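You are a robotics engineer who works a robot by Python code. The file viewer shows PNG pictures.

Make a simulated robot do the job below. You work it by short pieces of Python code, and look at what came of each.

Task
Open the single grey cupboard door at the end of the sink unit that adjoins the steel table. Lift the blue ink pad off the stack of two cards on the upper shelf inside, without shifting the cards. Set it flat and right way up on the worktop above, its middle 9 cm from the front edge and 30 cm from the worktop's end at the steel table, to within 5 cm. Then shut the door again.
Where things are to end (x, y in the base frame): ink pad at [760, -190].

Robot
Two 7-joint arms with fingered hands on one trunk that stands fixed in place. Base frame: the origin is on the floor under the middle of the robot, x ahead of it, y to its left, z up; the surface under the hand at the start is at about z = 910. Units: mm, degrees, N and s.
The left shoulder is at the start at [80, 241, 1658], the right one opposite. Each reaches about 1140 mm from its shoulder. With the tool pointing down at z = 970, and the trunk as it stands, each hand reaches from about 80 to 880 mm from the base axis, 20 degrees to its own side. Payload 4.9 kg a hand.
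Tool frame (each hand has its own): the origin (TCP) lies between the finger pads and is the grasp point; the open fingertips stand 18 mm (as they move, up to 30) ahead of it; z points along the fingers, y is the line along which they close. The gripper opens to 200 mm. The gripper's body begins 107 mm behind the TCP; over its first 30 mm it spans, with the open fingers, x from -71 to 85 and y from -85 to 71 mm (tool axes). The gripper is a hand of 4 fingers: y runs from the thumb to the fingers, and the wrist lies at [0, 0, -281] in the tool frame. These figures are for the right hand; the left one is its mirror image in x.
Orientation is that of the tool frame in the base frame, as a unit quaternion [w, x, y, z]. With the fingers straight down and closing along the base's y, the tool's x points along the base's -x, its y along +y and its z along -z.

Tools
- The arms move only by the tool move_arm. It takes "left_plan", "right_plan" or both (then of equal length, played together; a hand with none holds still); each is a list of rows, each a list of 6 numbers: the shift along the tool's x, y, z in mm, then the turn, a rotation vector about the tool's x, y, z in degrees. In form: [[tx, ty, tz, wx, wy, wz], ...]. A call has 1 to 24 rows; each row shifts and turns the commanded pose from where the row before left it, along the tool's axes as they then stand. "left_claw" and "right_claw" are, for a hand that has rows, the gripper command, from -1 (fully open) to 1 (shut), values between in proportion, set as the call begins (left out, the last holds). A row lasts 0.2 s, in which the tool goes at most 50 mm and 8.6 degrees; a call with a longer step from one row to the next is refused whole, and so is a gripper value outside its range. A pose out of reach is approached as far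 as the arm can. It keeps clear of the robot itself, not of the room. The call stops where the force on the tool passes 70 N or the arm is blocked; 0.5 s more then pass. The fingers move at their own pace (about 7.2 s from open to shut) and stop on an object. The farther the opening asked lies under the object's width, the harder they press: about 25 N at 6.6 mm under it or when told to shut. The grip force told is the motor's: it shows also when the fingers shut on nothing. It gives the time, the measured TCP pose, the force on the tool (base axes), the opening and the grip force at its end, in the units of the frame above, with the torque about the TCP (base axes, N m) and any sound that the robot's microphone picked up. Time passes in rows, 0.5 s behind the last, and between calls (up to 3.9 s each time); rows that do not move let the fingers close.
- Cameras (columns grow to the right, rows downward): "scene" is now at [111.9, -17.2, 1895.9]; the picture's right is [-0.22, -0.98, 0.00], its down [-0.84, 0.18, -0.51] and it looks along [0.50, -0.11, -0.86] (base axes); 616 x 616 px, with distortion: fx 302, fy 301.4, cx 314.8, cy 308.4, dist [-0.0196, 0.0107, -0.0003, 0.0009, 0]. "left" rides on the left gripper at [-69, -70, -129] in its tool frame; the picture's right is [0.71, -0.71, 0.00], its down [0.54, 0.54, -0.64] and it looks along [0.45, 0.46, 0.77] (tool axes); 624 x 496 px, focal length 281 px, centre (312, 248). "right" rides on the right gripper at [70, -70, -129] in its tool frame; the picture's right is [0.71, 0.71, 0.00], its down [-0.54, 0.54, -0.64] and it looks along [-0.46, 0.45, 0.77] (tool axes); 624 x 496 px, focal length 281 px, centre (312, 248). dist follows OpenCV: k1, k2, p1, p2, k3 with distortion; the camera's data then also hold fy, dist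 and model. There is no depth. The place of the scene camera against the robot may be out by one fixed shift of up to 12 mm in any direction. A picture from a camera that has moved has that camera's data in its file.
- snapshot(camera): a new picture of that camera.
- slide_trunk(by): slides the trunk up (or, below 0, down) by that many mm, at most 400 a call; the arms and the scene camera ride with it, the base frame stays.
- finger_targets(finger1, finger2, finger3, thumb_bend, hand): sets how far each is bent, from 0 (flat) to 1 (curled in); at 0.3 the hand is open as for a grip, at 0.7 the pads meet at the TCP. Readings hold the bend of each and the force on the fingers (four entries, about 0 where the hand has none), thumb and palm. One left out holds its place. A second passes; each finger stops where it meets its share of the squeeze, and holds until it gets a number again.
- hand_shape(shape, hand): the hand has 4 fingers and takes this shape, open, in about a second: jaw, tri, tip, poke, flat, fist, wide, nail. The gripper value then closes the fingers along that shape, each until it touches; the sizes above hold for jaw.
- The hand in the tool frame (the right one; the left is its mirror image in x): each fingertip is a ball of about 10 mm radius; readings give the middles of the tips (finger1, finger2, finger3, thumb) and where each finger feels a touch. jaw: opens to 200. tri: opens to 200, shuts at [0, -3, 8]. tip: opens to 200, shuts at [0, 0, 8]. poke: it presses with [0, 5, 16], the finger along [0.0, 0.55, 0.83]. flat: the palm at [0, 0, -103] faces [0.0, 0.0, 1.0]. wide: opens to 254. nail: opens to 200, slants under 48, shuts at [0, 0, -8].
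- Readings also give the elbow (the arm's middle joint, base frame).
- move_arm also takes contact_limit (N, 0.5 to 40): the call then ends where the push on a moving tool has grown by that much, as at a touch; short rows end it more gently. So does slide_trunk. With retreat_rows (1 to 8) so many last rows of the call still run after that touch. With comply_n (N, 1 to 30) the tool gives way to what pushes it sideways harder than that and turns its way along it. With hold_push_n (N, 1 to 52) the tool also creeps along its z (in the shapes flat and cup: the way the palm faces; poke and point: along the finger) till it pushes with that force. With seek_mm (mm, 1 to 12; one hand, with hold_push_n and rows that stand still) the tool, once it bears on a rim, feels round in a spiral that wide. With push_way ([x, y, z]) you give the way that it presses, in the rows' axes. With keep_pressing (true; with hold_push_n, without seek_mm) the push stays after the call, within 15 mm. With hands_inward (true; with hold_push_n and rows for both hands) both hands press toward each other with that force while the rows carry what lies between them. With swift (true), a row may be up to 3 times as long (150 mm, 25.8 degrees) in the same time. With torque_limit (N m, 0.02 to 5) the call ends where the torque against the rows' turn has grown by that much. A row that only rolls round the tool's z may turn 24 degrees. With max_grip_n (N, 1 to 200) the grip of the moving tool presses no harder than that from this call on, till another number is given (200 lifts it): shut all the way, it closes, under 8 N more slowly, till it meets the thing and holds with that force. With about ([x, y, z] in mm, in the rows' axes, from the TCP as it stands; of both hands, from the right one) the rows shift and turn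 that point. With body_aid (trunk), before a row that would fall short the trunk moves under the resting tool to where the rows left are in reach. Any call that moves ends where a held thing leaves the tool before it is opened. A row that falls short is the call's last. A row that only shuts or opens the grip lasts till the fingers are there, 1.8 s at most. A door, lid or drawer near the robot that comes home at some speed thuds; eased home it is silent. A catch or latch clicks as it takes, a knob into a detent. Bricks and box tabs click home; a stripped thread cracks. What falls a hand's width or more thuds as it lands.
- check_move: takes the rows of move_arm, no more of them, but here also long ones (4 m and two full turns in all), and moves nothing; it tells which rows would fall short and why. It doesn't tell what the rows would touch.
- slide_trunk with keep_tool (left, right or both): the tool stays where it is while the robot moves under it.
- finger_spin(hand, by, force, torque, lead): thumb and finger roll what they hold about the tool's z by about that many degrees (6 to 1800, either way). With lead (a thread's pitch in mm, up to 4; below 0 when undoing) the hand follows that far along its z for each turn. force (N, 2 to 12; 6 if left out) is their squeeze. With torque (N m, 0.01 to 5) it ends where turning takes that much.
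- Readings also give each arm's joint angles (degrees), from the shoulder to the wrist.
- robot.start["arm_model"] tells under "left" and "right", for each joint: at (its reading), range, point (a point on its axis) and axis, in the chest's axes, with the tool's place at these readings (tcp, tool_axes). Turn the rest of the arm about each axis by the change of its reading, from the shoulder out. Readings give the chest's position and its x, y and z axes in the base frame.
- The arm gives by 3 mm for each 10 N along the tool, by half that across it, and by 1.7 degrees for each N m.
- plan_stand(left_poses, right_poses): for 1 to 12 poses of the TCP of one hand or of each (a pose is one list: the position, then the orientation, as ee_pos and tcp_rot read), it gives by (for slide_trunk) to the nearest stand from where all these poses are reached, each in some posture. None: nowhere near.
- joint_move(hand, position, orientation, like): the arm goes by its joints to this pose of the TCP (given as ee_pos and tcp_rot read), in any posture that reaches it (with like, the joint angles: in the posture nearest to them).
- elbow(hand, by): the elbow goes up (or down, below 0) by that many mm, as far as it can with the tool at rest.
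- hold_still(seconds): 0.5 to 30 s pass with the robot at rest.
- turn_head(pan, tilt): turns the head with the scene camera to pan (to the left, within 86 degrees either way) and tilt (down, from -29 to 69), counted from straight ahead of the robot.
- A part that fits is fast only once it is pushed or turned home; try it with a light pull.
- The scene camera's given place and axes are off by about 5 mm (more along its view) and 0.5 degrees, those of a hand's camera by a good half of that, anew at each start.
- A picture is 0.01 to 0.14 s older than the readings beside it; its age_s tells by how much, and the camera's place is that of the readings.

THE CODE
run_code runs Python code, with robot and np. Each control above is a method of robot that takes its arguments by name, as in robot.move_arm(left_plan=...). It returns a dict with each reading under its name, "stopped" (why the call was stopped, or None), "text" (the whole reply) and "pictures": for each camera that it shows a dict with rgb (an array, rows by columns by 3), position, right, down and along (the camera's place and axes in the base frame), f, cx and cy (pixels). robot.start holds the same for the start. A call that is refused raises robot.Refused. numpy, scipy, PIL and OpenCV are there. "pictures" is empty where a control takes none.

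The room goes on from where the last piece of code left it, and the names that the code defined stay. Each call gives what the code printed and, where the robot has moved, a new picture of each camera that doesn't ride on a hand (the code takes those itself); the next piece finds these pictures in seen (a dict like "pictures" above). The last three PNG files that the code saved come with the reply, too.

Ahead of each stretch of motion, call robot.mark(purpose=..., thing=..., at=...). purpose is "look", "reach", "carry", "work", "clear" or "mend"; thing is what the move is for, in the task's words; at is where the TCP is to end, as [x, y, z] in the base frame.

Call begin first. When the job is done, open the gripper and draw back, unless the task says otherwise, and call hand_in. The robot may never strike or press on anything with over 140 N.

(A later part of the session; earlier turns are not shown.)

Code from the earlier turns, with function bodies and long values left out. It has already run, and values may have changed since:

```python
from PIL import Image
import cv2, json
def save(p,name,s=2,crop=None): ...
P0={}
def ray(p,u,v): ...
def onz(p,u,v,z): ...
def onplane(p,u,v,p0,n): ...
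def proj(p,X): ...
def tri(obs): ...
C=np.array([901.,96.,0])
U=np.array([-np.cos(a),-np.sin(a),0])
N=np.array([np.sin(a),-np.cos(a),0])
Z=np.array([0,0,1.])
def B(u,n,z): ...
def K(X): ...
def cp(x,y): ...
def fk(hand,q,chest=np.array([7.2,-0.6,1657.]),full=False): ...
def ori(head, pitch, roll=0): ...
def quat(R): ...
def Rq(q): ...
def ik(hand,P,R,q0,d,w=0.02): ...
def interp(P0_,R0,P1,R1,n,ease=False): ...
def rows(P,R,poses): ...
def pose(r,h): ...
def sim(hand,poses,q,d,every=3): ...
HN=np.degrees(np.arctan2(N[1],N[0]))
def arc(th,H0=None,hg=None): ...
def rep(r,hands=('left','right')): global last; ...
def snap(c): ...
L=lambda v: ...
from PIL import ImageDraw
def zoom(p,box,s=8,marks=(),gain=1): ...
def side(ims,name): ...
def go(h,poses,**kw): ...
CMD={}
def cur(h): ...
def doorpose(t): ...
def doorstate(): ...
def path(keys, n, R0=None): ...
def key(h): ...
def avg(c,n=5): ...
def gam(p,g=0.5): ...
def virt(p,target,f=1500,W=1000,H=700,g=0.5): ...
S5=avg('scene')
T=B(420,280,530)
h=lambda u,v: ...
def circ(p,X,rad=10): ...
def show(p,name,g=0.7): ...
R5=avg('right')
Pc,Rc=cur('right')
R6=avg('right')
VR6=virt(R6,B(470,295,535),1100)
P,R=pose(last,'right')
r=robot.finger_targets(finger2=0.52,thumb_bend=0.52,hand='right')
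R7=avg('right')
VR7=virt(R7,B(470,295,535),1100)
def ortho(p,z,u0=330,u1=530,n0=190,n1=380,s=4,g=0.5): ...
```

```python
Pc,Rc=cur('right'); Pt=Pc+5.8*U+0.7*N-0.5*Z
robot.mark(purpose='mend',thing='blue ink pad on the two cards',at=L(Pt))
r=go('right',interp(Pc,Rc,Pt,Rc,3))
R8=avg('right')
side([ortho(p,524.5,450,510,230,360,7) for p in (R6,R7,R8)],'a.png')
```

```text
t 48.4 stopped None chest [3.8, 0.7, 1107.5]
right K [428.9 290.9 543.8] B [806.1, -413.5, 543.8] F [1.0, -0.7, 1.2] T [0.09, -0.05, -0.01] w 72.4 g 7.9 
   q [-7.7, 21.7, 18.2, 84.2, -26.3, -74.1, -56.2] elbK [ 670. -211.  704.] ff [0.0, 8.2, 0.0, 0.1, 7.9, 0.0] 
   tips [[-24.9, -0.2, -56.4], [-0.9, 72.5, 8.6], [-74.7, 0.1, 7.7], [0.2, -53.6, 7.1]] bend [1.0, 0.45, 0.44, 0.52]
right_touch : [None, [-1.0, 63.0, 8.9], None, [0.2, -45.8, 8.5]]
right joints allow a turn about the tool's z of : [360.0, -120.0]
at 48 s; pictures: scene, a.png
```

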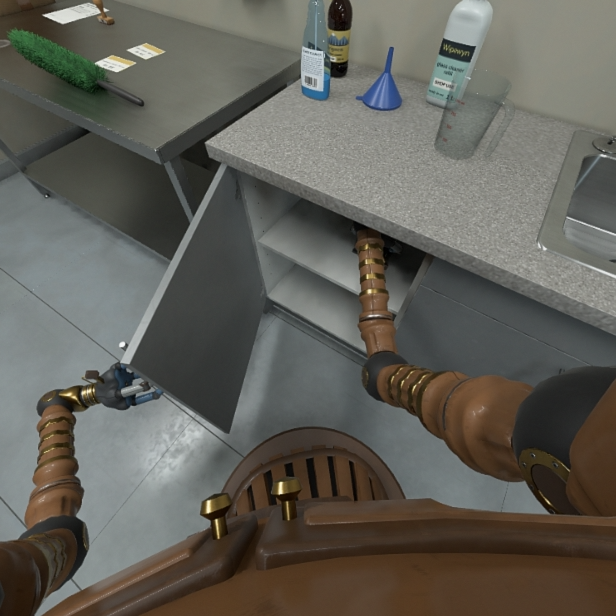

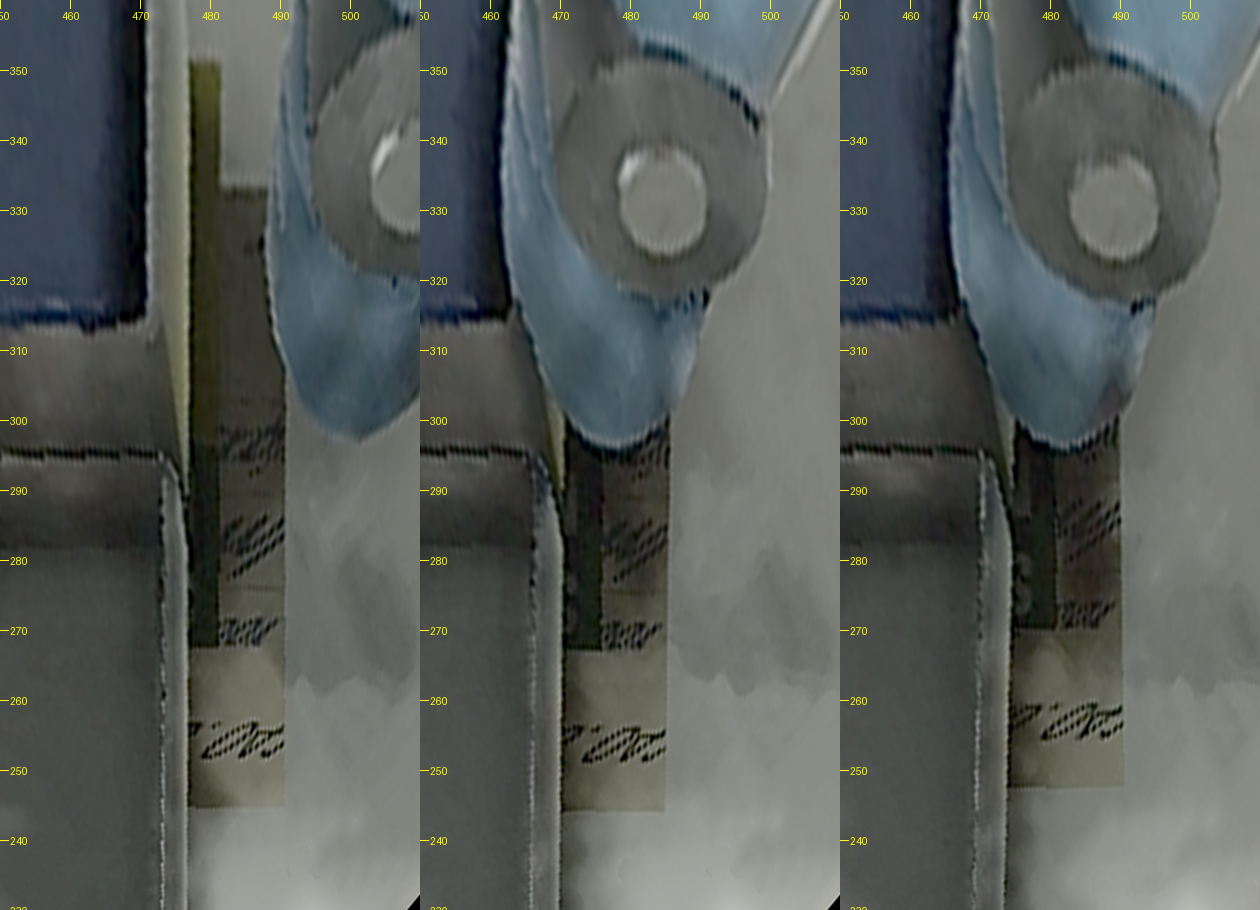

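```python
Pc,Rc=cur('right')
robot.mark(purpose='carry',thing='blue ink pad',at=L(Pc+20*Z))
r=go('right',[(Pc+dz*Z,Rc) for dz in (2,5,9,13,17,20)])
R9=avg('right'); show(R9,'a.png'); VR9=virt(R9,B(440,285,545),800); save(VR9,'b.png',1)
```

```text
t 50.1 stopped None chest [4.0, 0.6, 1107.5]
right K [428.9 292.6 562.8] B [807.3, -414.7, 562.8] F [-0.4, -0.6, -0.5] T [-0.01, 0.02, 0.01] w 72.4 g 7.6 
   q [-7.7, 22.4, 17.9, 85.9, -26.4, -76.4, -57.1] elbK [ 661. -212.  708.] ff [0.0, 7.7, 0.0, 0.0, 7.7, 0.1] 
   tips [[-24.9, -0.2, -56.4], [-0.2, 72.1, 8.4], [-74.7, 0.1, 7.7], [0.2, -53.6, 7.1]] bend [1.0, 0.45, 0.44, 0.52]
right_touch : [None, [1.3, 64.0, 8.2], None, [0.1, -46.4, 7.0]]
right joints allow a turn about the tool's z of : [360.0, -120.0]
at 50 s; pictures: scene, a.png, b.png
```

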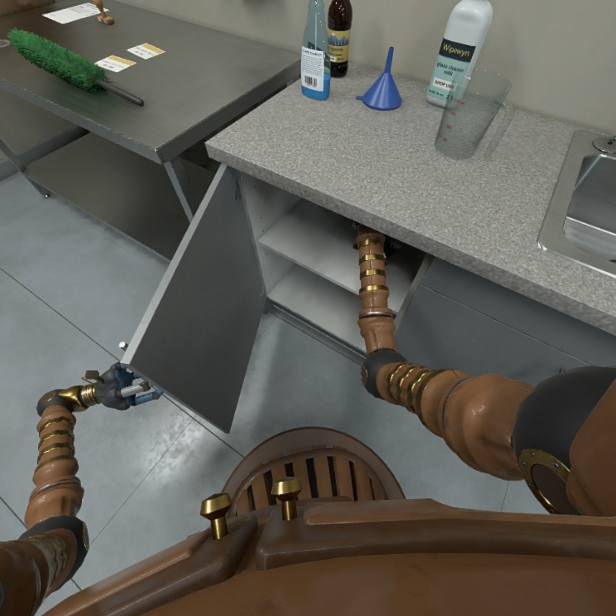

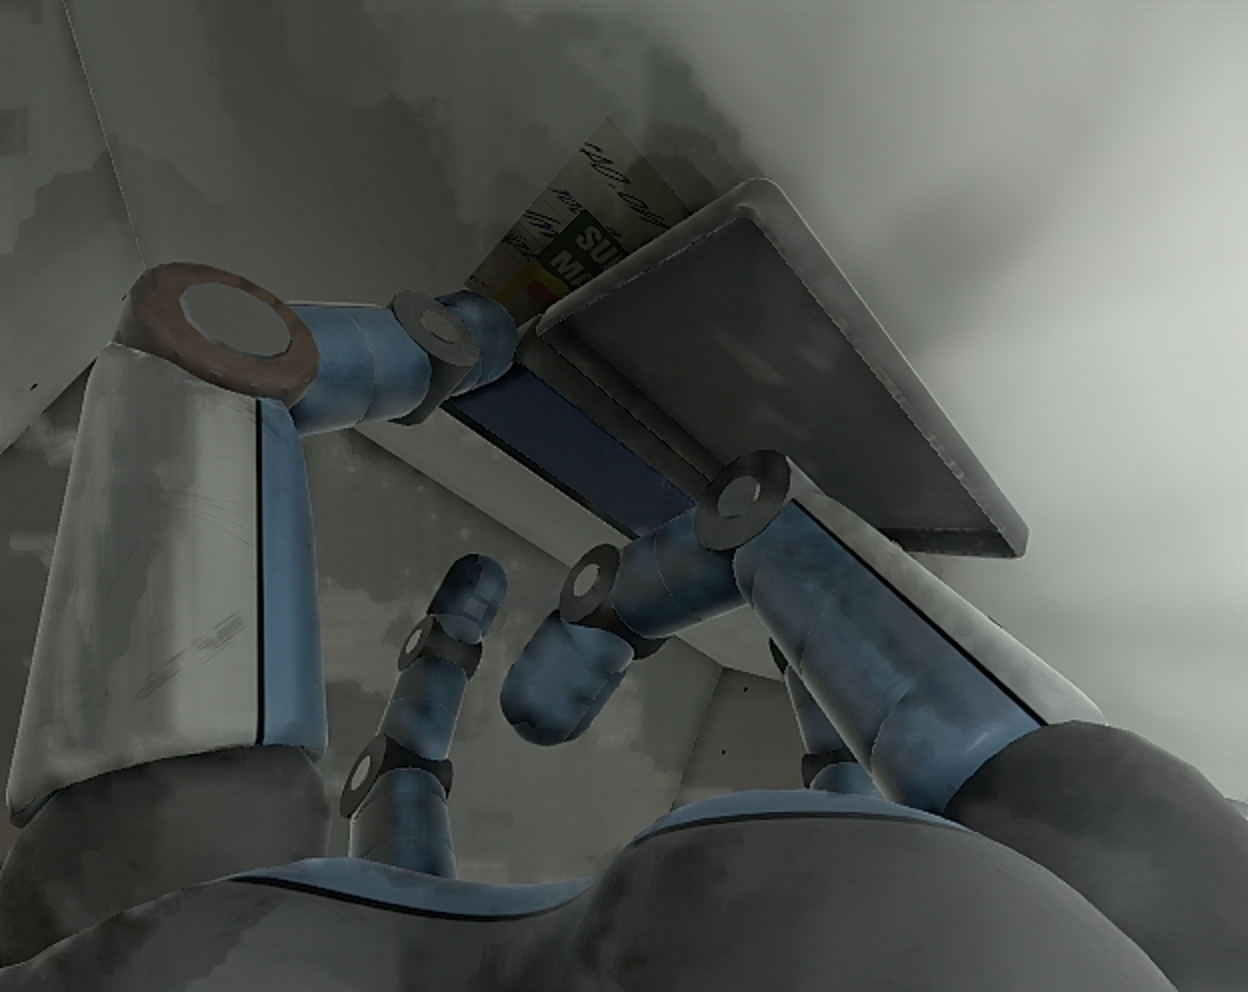

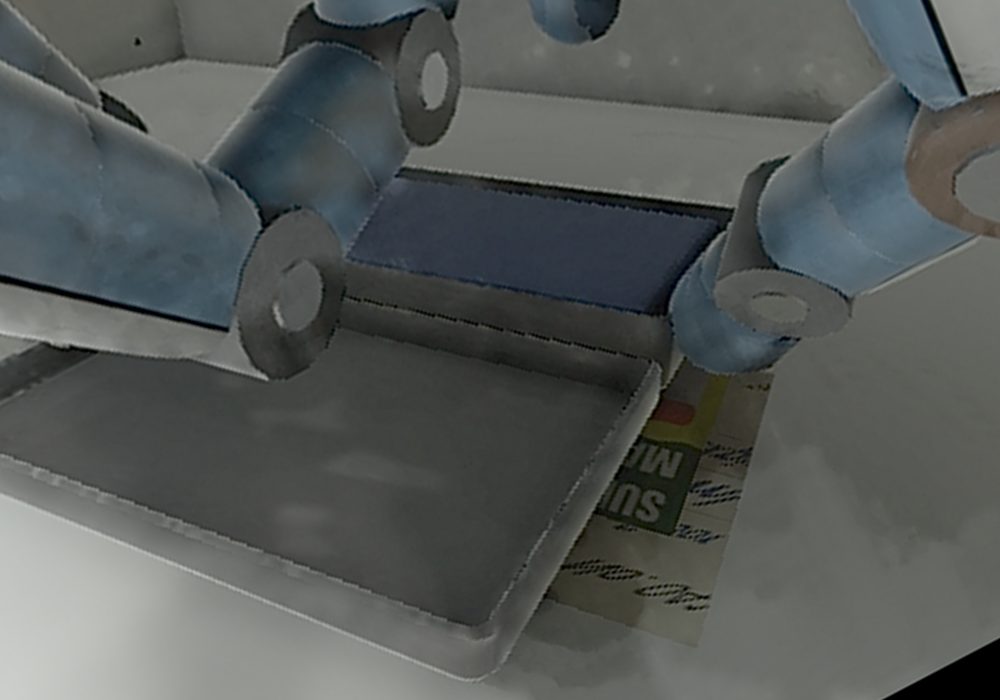

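```python
a_=gam(R8,0.6)['rgb'].mean(2); b_=gam(R9,0.6)['rgb'].mean(2)
Image.fromarray(np.clip(np.dstack([a_,b_,b_])*1.4,0,255).astype(np.uint8)).crop((180,40,540,320)).resize((1080,840),Image.BICUBIC).save('a.png')
side([ortho(p,524.5,450,510,230,360,7) for p in (R5,R9)],'b.png')
k0=key('right'); print(k0, K([760,-190,910]))
print('corner',K(onz(S5,*h(412,285),910)), K(onz(P0['right'],*h(748,724),910)))
PO=path([k0,(420,200,565,HN,54,0),(395,60,600,HN+5,54,0),(350,-70,680,HN+12,54,0),(330,-115,760,HN+15,54,0)],16)
q=sim('right',PO,last['right_joint angles'],550,2)
print([K(p-281*r_[:,2]).round() for p,r_ in PO])
q=sim('right',path([(330,-115,1010,HN+15,54,0),(315,30,990,HN+15,54,0),(305,100,930,HN+15,54,0)],8),q,300,2)
```

```text
(np.float64(429.0999999999999), np.float64(291.2), np.float64(563.0000000000001), np.float64(-44.70000000000001), np.float64(54.00000000000001), np.float64(0.0)) [302.467 100.948 910.   ]
corner [ -4.563   7.028 910.   ] [  0.08    3.187 910.   ]
1 [-11.  19.  17.  91. -27. -80. -54.] err 0.0 elb [ 260. -219.  696.] [ 675. -234.  696.] wr [ 662. -266.  791.]
3 [-15.  14.  15.  98. -28. -84. -50.] err 0.0 elb [ 225. -214.  683.] [ 696. -262.  683.] wr [ 625. -221.  793.]
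5 [-19.   9.  12. 105. -28. -89. -47.] err 0.0 elb [ 190. -212.  672.] [ 720. -289.  672.] wr [ 580. -169.  806.]
7 [-24.   6.   9. 113. -29. -95. -45.] err 0.0 elb [ 165. -211.  667.] [ 736. -307.  667.] wr [ 535. -116.  830.]
9 [ -28.    6.    5.  118.  -31. -101.  -44.] err 0.0 elb [ 159. -203.  667.] [ 735. -317.  667.] wr [496. -61. 863.]
11 [ -32.    8.    2.  122.  -34. -108.  -44.] err 0.0 elb [ 170. -187.  670.] [ 716. -320.  670.] wr [468. -17. 903.]
13 [ -34.   12.   -0.  124.  -36. -114.  -47.] err 0.0 elb [ 191. -167.  678.] [ 686. -320.  678.] wr [452.   9. 948.]
15 [ -57.   17.   23.  126.  -43. -115.  -55.] err 0.0 elb [ 186. -110.  691.] [ 649. -364.  691.] wr [444.  24. 987.]
[array([428., 108., 790.]), array([426.,  84., 791.]), array([423.,  57., 792.]), array([419.,  26., 793.]), array([416.,  -7., 797.]), array([414., -42., 806.]), array([412., -77., 818.]), array([ 409., -111.,  830.]), array([ 403., -145.,  845.]), array([ 397., -177.,  863.]), array([ 391., -206.,  883.]), array([ 385., -228.,  904.]), array([ 381., -245.,  925.]), array([ 378., -258.,  948.]), array([ 375., -268.,  970.]), array([ 373., -275.,  987.])]
1 [ -52.   19.   26.  123.  -40. -111.  -59.] err 0.0 elb [ 204. -110.  946.] [ 637. -350.  946.] wr [ 485.   -9. 1235.]
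3 [ -47.   21.   29.  118.  -37. -105.  -63.] err 0.0 elb [ 229. -112.  953.] [ 621. -331.  953.] wr [ 539.  -53. 1223.]
5 [-42.  23.  31. 112. -34. -99. -65.] err 0.0 elb [ 247. -119.  958.] [ 613. -314.  958.] wr [ 586.  -89. 1196.]
7 [-40.  22.  32. 106. -32. -92. -65.] err 0.0 elb [ 251. -128.  957.] [ 616. -304.  957.] wr [ 614. -109. 1157.]
at 50 s; pictures: a.png, b.png
```

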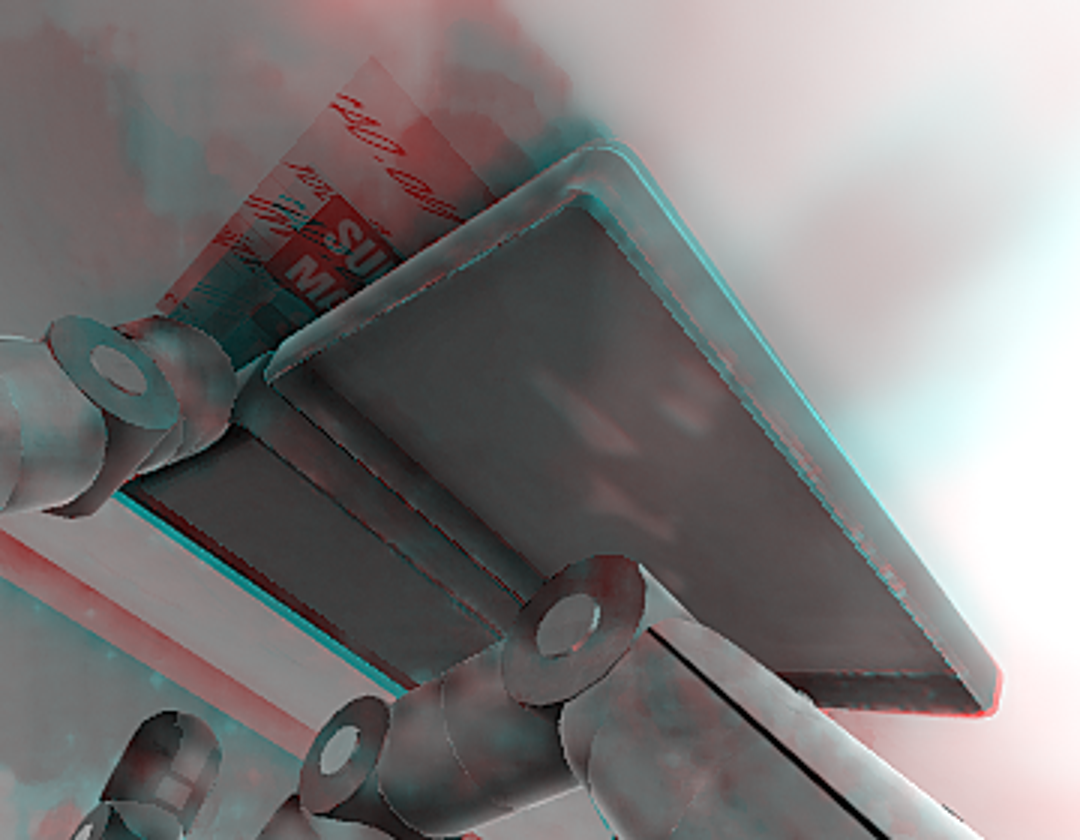

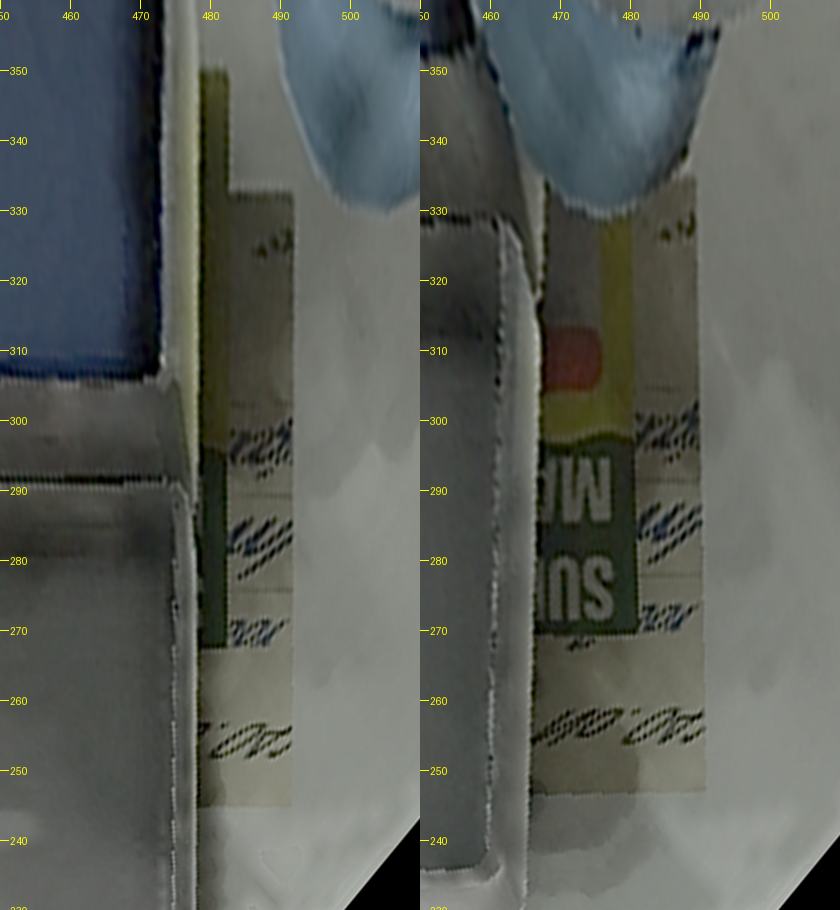

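```python
PO=path([k0,(420,190,565,HN,54,0),(390,40,600,HN,54,0),(350,-85,660,HN,54,0),(340,-115,705,HN,54,0)],17)
q=sim('right',PO,last['right_joint angles'],550,6)
print([K(p-281*r_[:,2]).round()[1:] for p,r_ in PO[:8]])
robot.mark(purpose='carry',thing='blue ink pad',at=L(B(310,102,930)))
r=go('right',PO)
R10=avg('right',3); S7=avg('scene',3); show(R10,'a.png'); save(virt(S7,T,4000),'b.png',1)
```

```text
5 [-18.  11.  13. 102. -29. -87. -46.] err 0.0 elb [ 201. -212.  676.] [ 711. -281.  676.] wr [ 597. -185.  797.]
11 [ -31.    8.    4.  115.  -36. -106.  -33.] err 0.0 elb [ 170. -190.  670.] [ 718. -318.  670.] wr [499. -21. 857.]
16 [ -59.   15.   25.  118.  -47. -115.  -38.] err 0.0 elb [ 175. -118.  686.] [ 663. -366.  686.] wr [463.  51. 932.]
[array([110., 790.]), array([ 90., 791.]), array([ 67., 791.]), array([ 40., 792.]), array([ 12., 793.]), array([-19., 797.]), array([-50., 804.]), array([-82., 814.])]
t 54.1 stopped None chest [3.1, 2.4, 1107.7]
right K [ 341.1 -112.5  704.5] B [581.1, -67.3, 704.5] F [-0.3, 1.4, -0.9] T [0.0, 0.04, -0.01] w 72.3 g 7.8 
   q [-58.1, 14.7, 23.7, 119.2, -46.6, -115.1, -38.1] elbK [ 664. -364.  683.] ff [0.0, 7.6, 0.1, 0.1, 7.7, 0.1] 
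   tips [[-24.9, -0.2, -56.4], [-0.2, 72.1, 8.4], [-74.7, 0.1, 7.7], [0.2, -53.6, 7.1]] bend [1.0, 0.45, 0.44, 0.52]
right_touch : [None, [0.4, 63.5, 9.0], None, [-0.2, -46.0, 8.7]]
right joints allow a turn about the tool's z of : [230.0, -130.0]
at 54 s; pictures: scene, a.png, b.png
```

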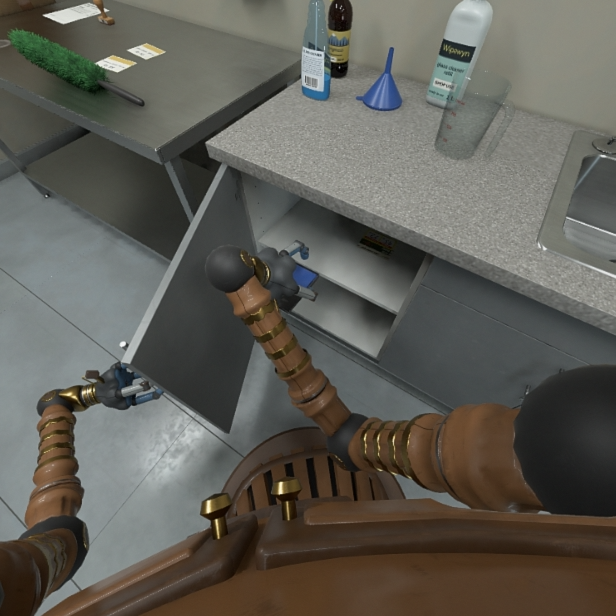

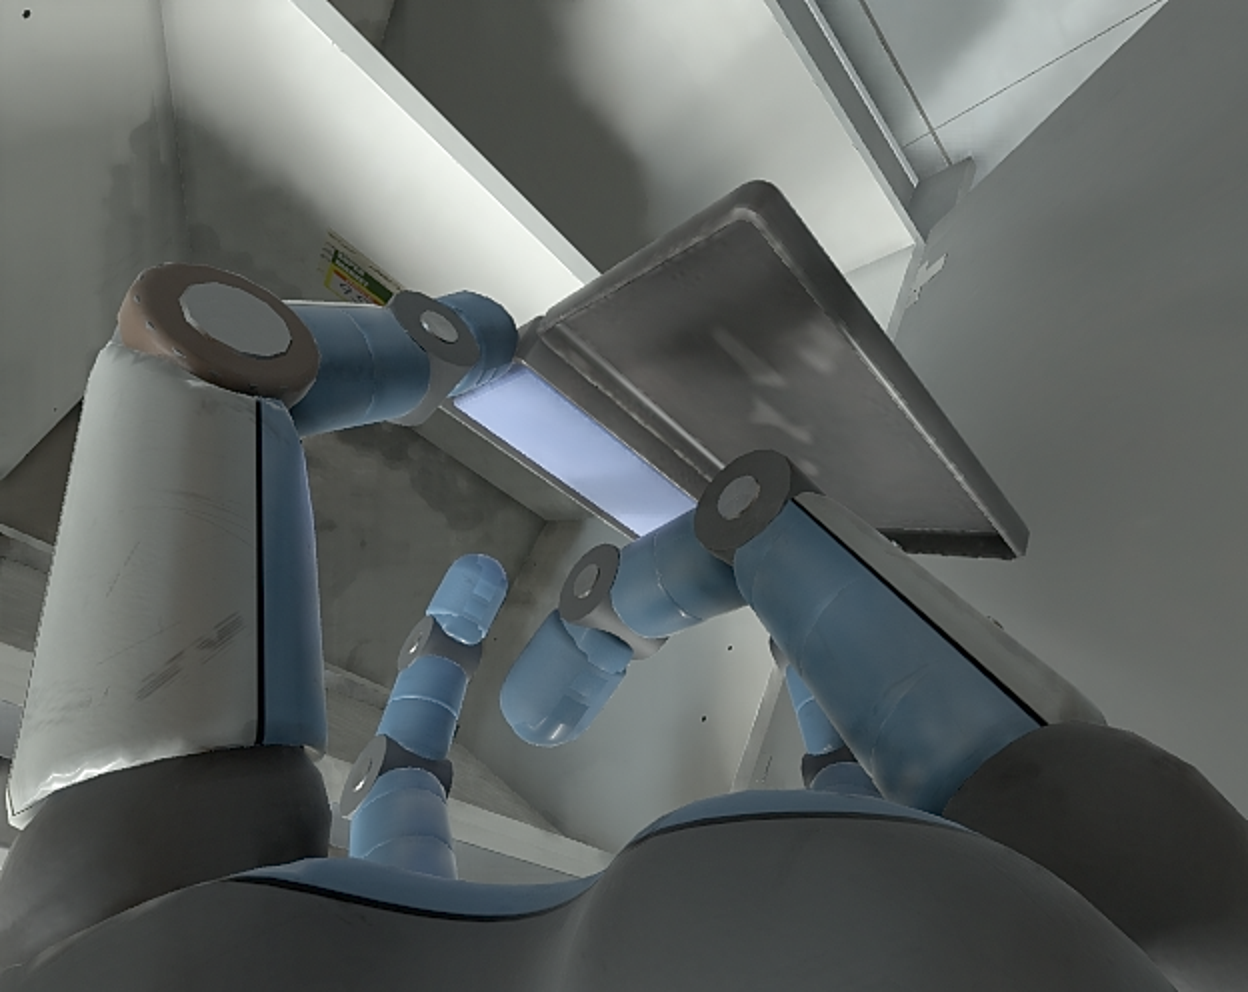

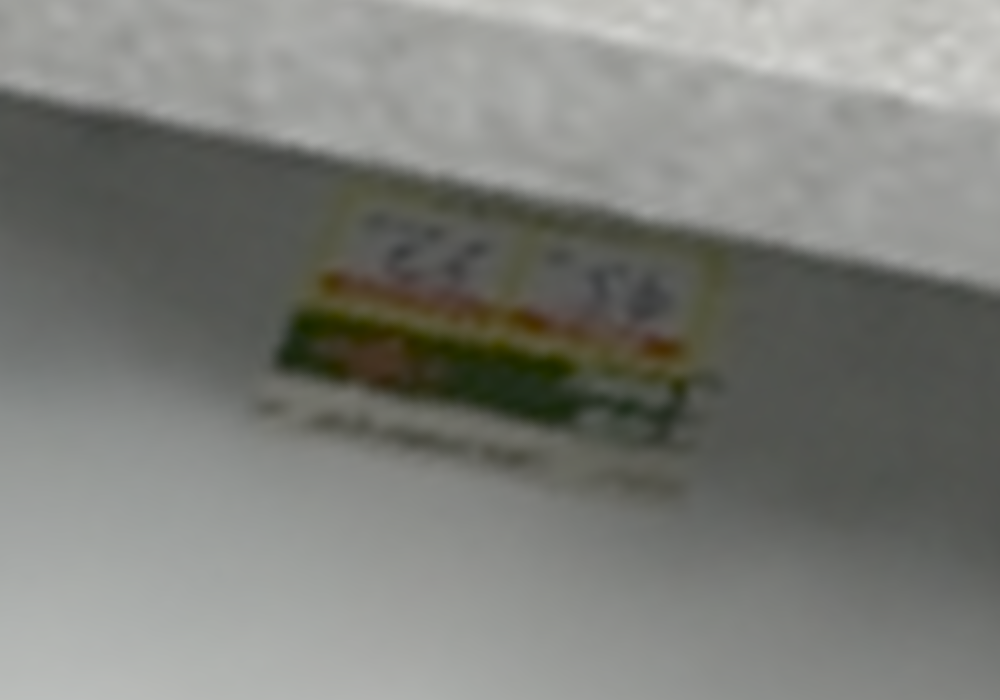

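```python
r=robot.slide_trunk(by=265); rep(r); CMD.clear()
if not r['stopped'] and r['right_grasp_force']>4:
    k0=key('right'); print(k0)
    PO=path([k0,(318,40,k0[2],HN,53.5,0),(310,102,938,HN,53,0)],11)
    r=go('right',PO)
R11=avg('right',3); S8=snap('scene'); show(R11,'a.png',1); save(S8,'b.png')
```

```text
t 57.8 stopped None chest [4.2, 3.3, 1372.2]
left K [ 130.9 -457.6  769.1] B [483.7, 324.8, 769.1] F [0.1, 0.3, 0.2] T [-0.02, -0.01, -0.02] w 12.4 g 0.0 
   q [-87.0, -22.9, 102.7, 63.1, 104.6, -105.2, 23.1] elbK [ 320. -794.  962.] ff [0.1, 0.0, 0.1, 0.0, 0.0, 0.0] 
   tips [[-16.2, -0.3, 8.3], [-0.2, 16.5, 7.8], [17.2, -0.2, 9.3], [0.5, -15.1, 8.0]] bend [0.68, 0.68, 0.67, 0.67]
right K [ 340.2 -114.5  969.2] B [580.3, -65.3, 969.2] F [0.2, -0.2, -1.2] T [-0.01, 0.03, 0.01] w 72.3 g 7.7 
   q [-58.1, 14.6, 23.7, 119.4, -46.7, -115.2, -38.1] elbK [ 667. -363.  949.] ff [0.0, 7.6, 0.0, 0.0, 7.6, 0.0] 
   tips [[-24.9, -0.2, -56.4], [-0.2, 72.1, 8.4], [-74.7, 0.1, 7.7], [0.2, -53.6, 7.1]] bend [1.0, 0.45, 0.44, 0.52]
right_touch : [None, [0.9, 64.2, 8.4], None, [-0.1, -45.5, 7.3]]
(np.float64(340.2306363270423), np.float64(-114.49582570773443), np.float64(969.2), np.float64(-44.607663115900095), np.float64(53.7293133509997), np.float64(0.04765767881544198))
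t 60.6 stopped None chest [5.5, 3.3, 1372.0]
right K [310.7 101.5 937.4] B [754.6, -196.2, 937.4] F [0.4, 0.5, -1.1] T [0.03, 0.07, -0.01] w 72.3 g 7.7 
   q [-39.9, 24.8, 30.6, 101.0, -41.1, -95.0, -50.1] elbK [ 599. -307.  982.] ff [0.1, 7.6, 0.0, 0.0, 7.7, 0.0] 
   tips [[-24.9, -0.2, -56.4], [-0.2, 72.1, 8.4], [-74.7, 0.1, 7.7], [0.2, -53.6, 7.1]] bend [1.0, 0.45, 0.44, 0.52]
right_touch : [None, [0.8, 64.0, 8.9], None, [0.5, -46.1, 8.3]]
right joints allow a turn about the tool's z of : [250.0, -130.0]
at 61 s; pictures: scene, a.png, b.png
```

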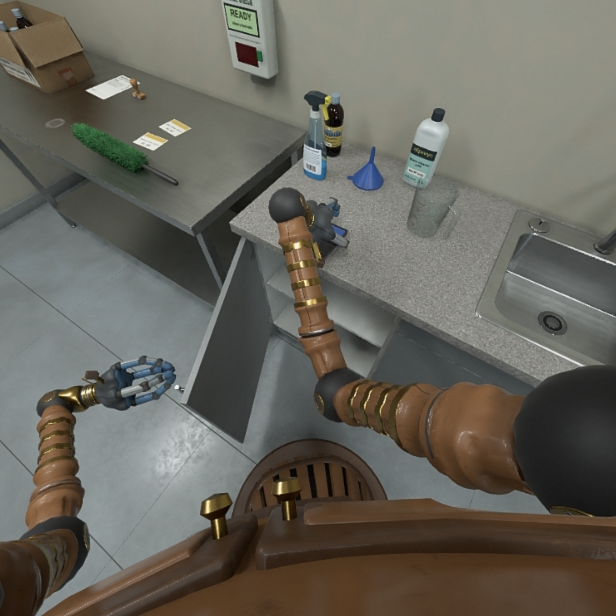

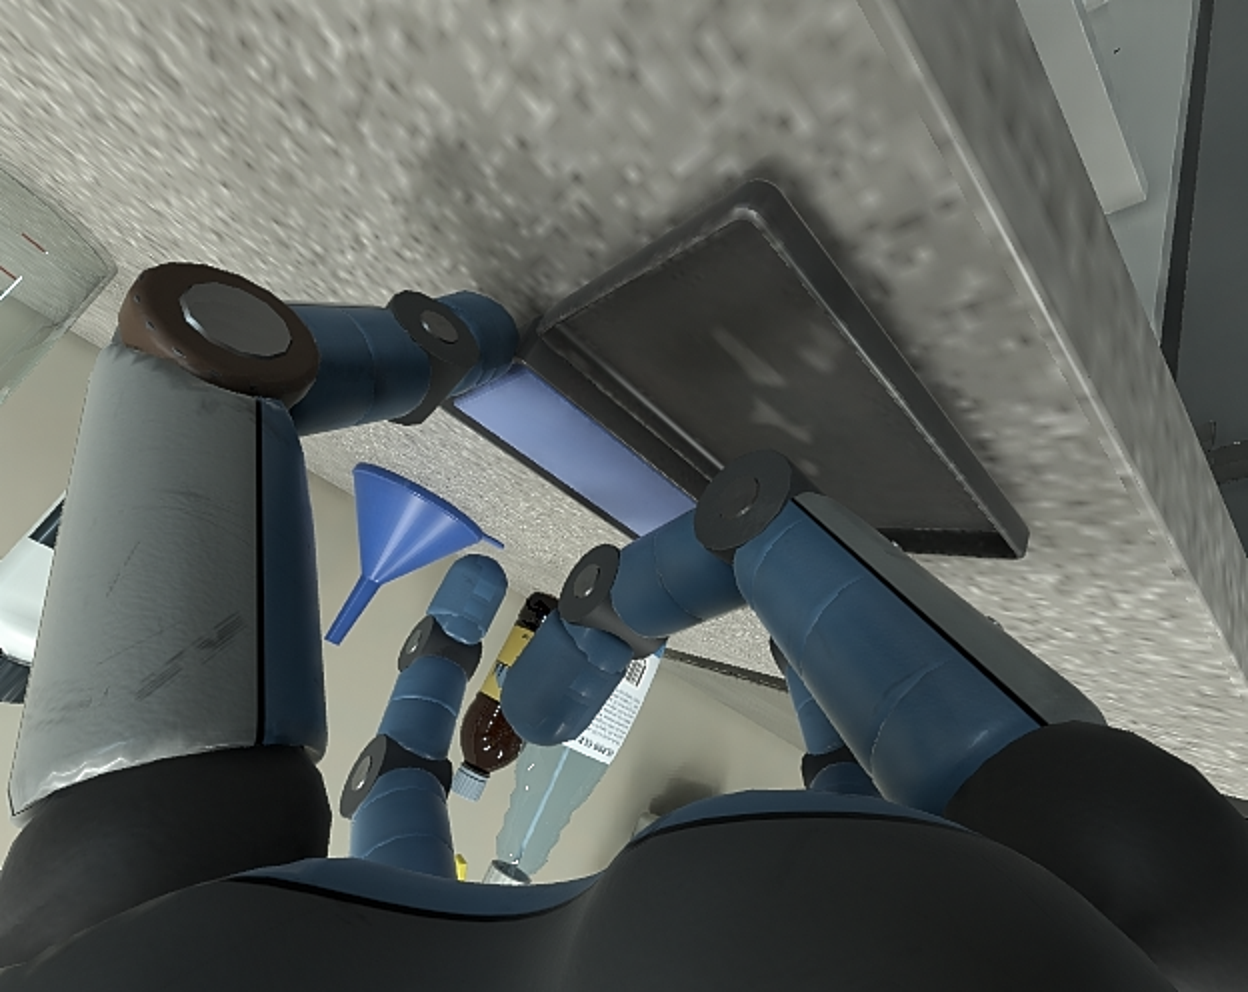

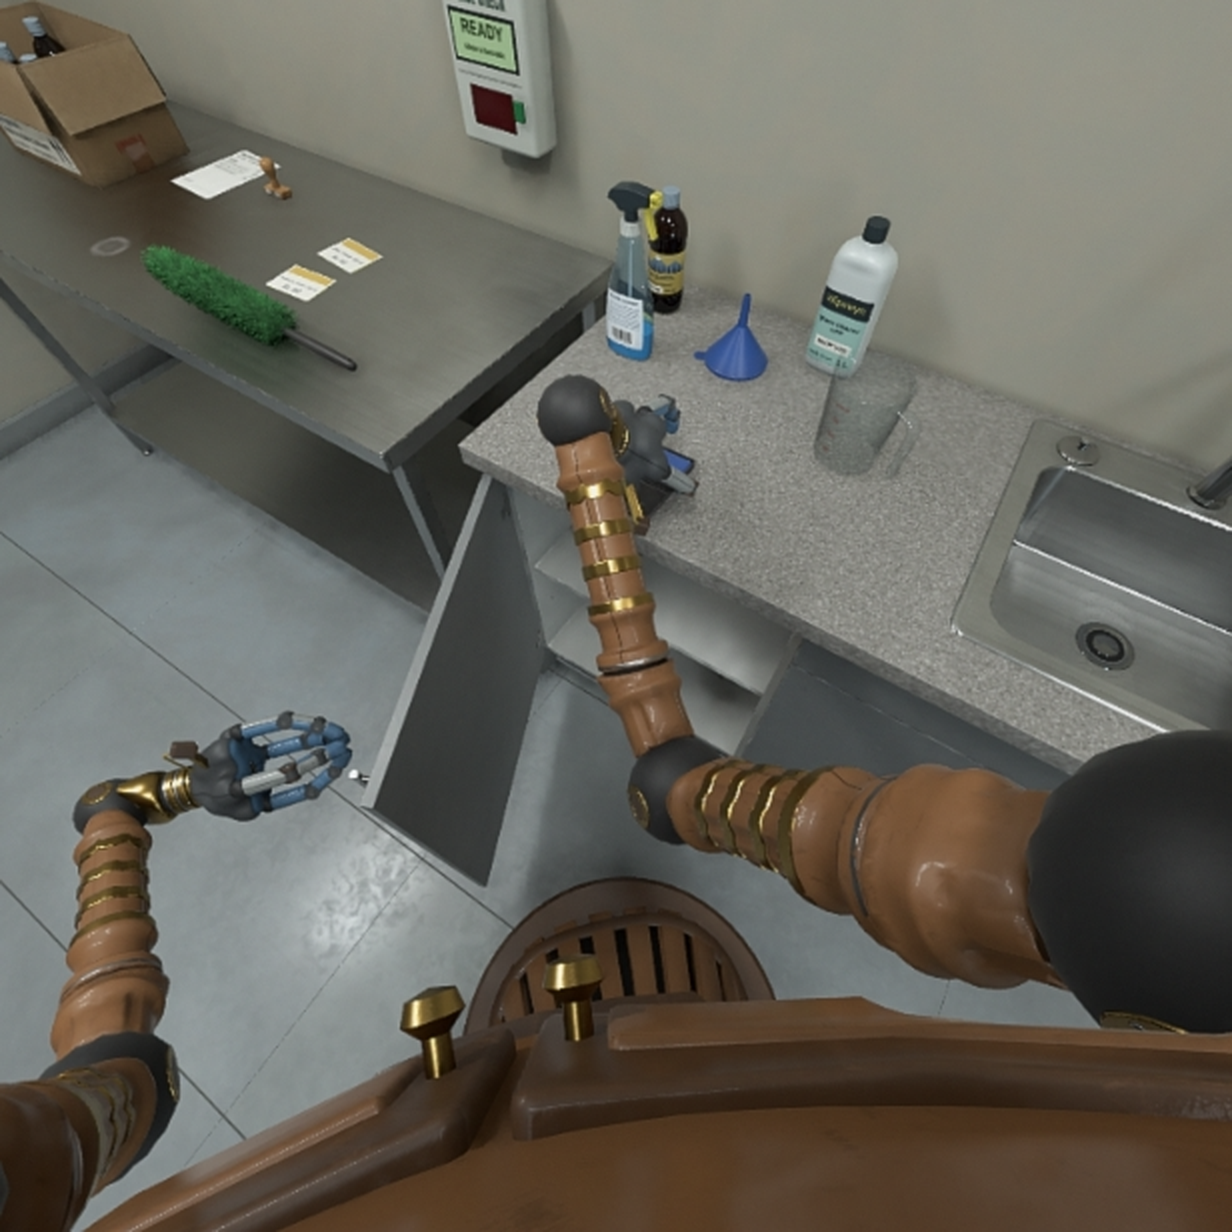

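```python
Pc,Rc=cur('right')
r=go('right',interp(Pc,Rc,Pc-15*Z,Rc,10),contact_limit=2.5)
R12=avg('right',2); show(R12,'a.png',1)
```

```text
t 62.4 stopped stopped in row 7 (right hand): the force on the tool changed by as much as was asked; the commanded pose now lies on the row's line, as far along as the tool got chest [5.4, 3.3, 1372.0]
right K [310.8 101.8 932.5] B [754.7, -196.5, 932.5] F [0.0, 0.2, 2.1] T [0.08, -0.07, 0.01] w 72.3 g 8.0 
   q [-39.9, 24.2, 30.5, 100.9, -40.9, -94.3, -49.4] elbK [ 606. -304.  979.] ff [0.0, 8.0, 0.1, 0.0, 7.9, 0.0] 
   tips [[-24.9, -0.2, -56.4], [-0.2, 71.9, 9.2], [-74.7, 0.1, 7.7], [0.2, -53.6, 7.1]] bend [1.0, 0.45, 0.44, 0.52]
right_touch : [None, [-0.7, 64.0, 9.3], None, [-0.4, -46.3, 8.7]]
right joints allow a turn about the tool's z of : [250.0, -130.0]
stopped in row 7 (right hand) : the force on the tool changed by as much as was asked; the commanded pose now lies on the row's line, as far along as the tool got
at 62 s; pictures: scene, a.png
```

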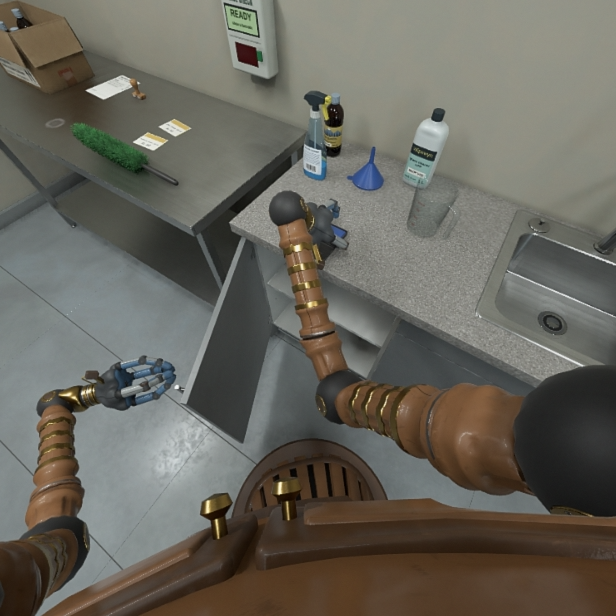

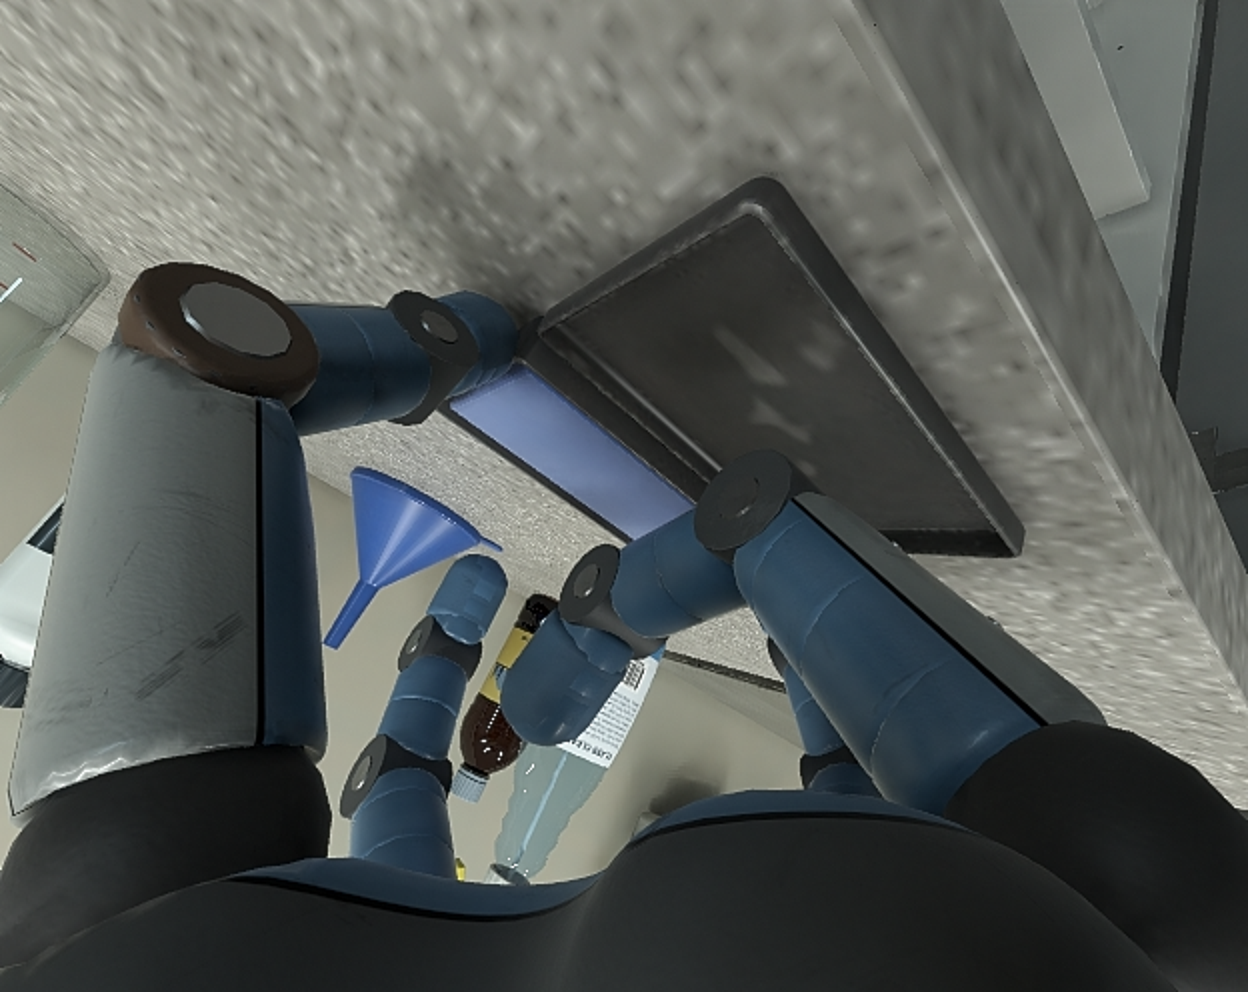

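```python
robot.mark(purpose='clear',thing='blue ink pad',at=L(B(420,90,1090)))
r=robot.finger_targets(finger2=0.38,thumb_bend=0.43,hand='right'); rep(r,('right',))
CMD.clear(); k0=key('right')
if max(r['right_finger forces'])<0.6:
    PO=path([k0,(313,99,985,HN,51,0),(420,90,1080,-18,38,0)],10)
    q=sim('right',PO,last['right_joint angles'],285,5)
    r=go('right',PO)
S9=avg('scene',3); L6=snap('left'); show(S9,'a.png',1); save(L6,'b.png',1.5)
ortho(S9,915,-40,460,-40,260,2,1).save('c.png')
```

```text
t 63.4 stopped None chest [5.5, 3.3, 1372.0]
right K [310.9 102.  932.3] B [754.8, -196.7, 932.3] F [0.0, -0.3, 0.2] T [0.0, 0.02, 0.02] w 89.1 g 0.1 
   q [-39.9, 24.2, 30.5, 100.8, -41.0, -94.3, -49.4] elbK [ 602. -306.  979.] ff [0.0, 0.0, 0.0, 0.0, 0.0, 0.1] 
   tips [[-24.9, -0.2, -56.4], [0.4, 87.5, 7.9], [-74.7, 0.1, 7.7], [0.0, -76.5, 8.6]] bend [1.0, 0.39, 0.44, 0.43]
left_mean force : [-0.05, 0.05, -0.24]
right_mean force : [-0.3, -0.14, -0.02]
4 [-40.  25.  28. 111. -44. -98. -59.] err 0.0 elb [ 265. -112.  984.] [ 595. -305.  984.] wr [ 595.  -81. 1234.]
9 [-35.  10.  31. 136. -21. -94. -81.] err 0.0 elb [ 188. -191.  939.] [ 706. -305.  939.] wr [ 459. -197. 1253.]
t 65.9 stopped None chest [3.3, 2.3, 1372.1]
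right K [ 419.1   88.4 1080.6] B [669.0, -264.1, 1080.6] F [-0.4, 0.4, -0.7] T [0.03, -0.03, 0.04] w 89.2 g 0.0 
   q [-33.4, 10.2, 29.0, 136.7, -20.7, -94.1, -81.4] elbK [ 709. -301.  940.] ff [0.1, 0.0, 0.1, 0.1, 0.0, 0.1] 
   tips [[-24.9, -0.2, -56.4], [-0.1, 89.4, 7.8], [-74.7, 0.1, 7.7], [0.0, -76.5, 8.6]] bend [1.0, 0.38, 0.44, 0.43]
right joints allow a turn about the tool's z of : [360.0, -90.0]
at 66 s; pictures: scene, a.png, b.png, c.png
```

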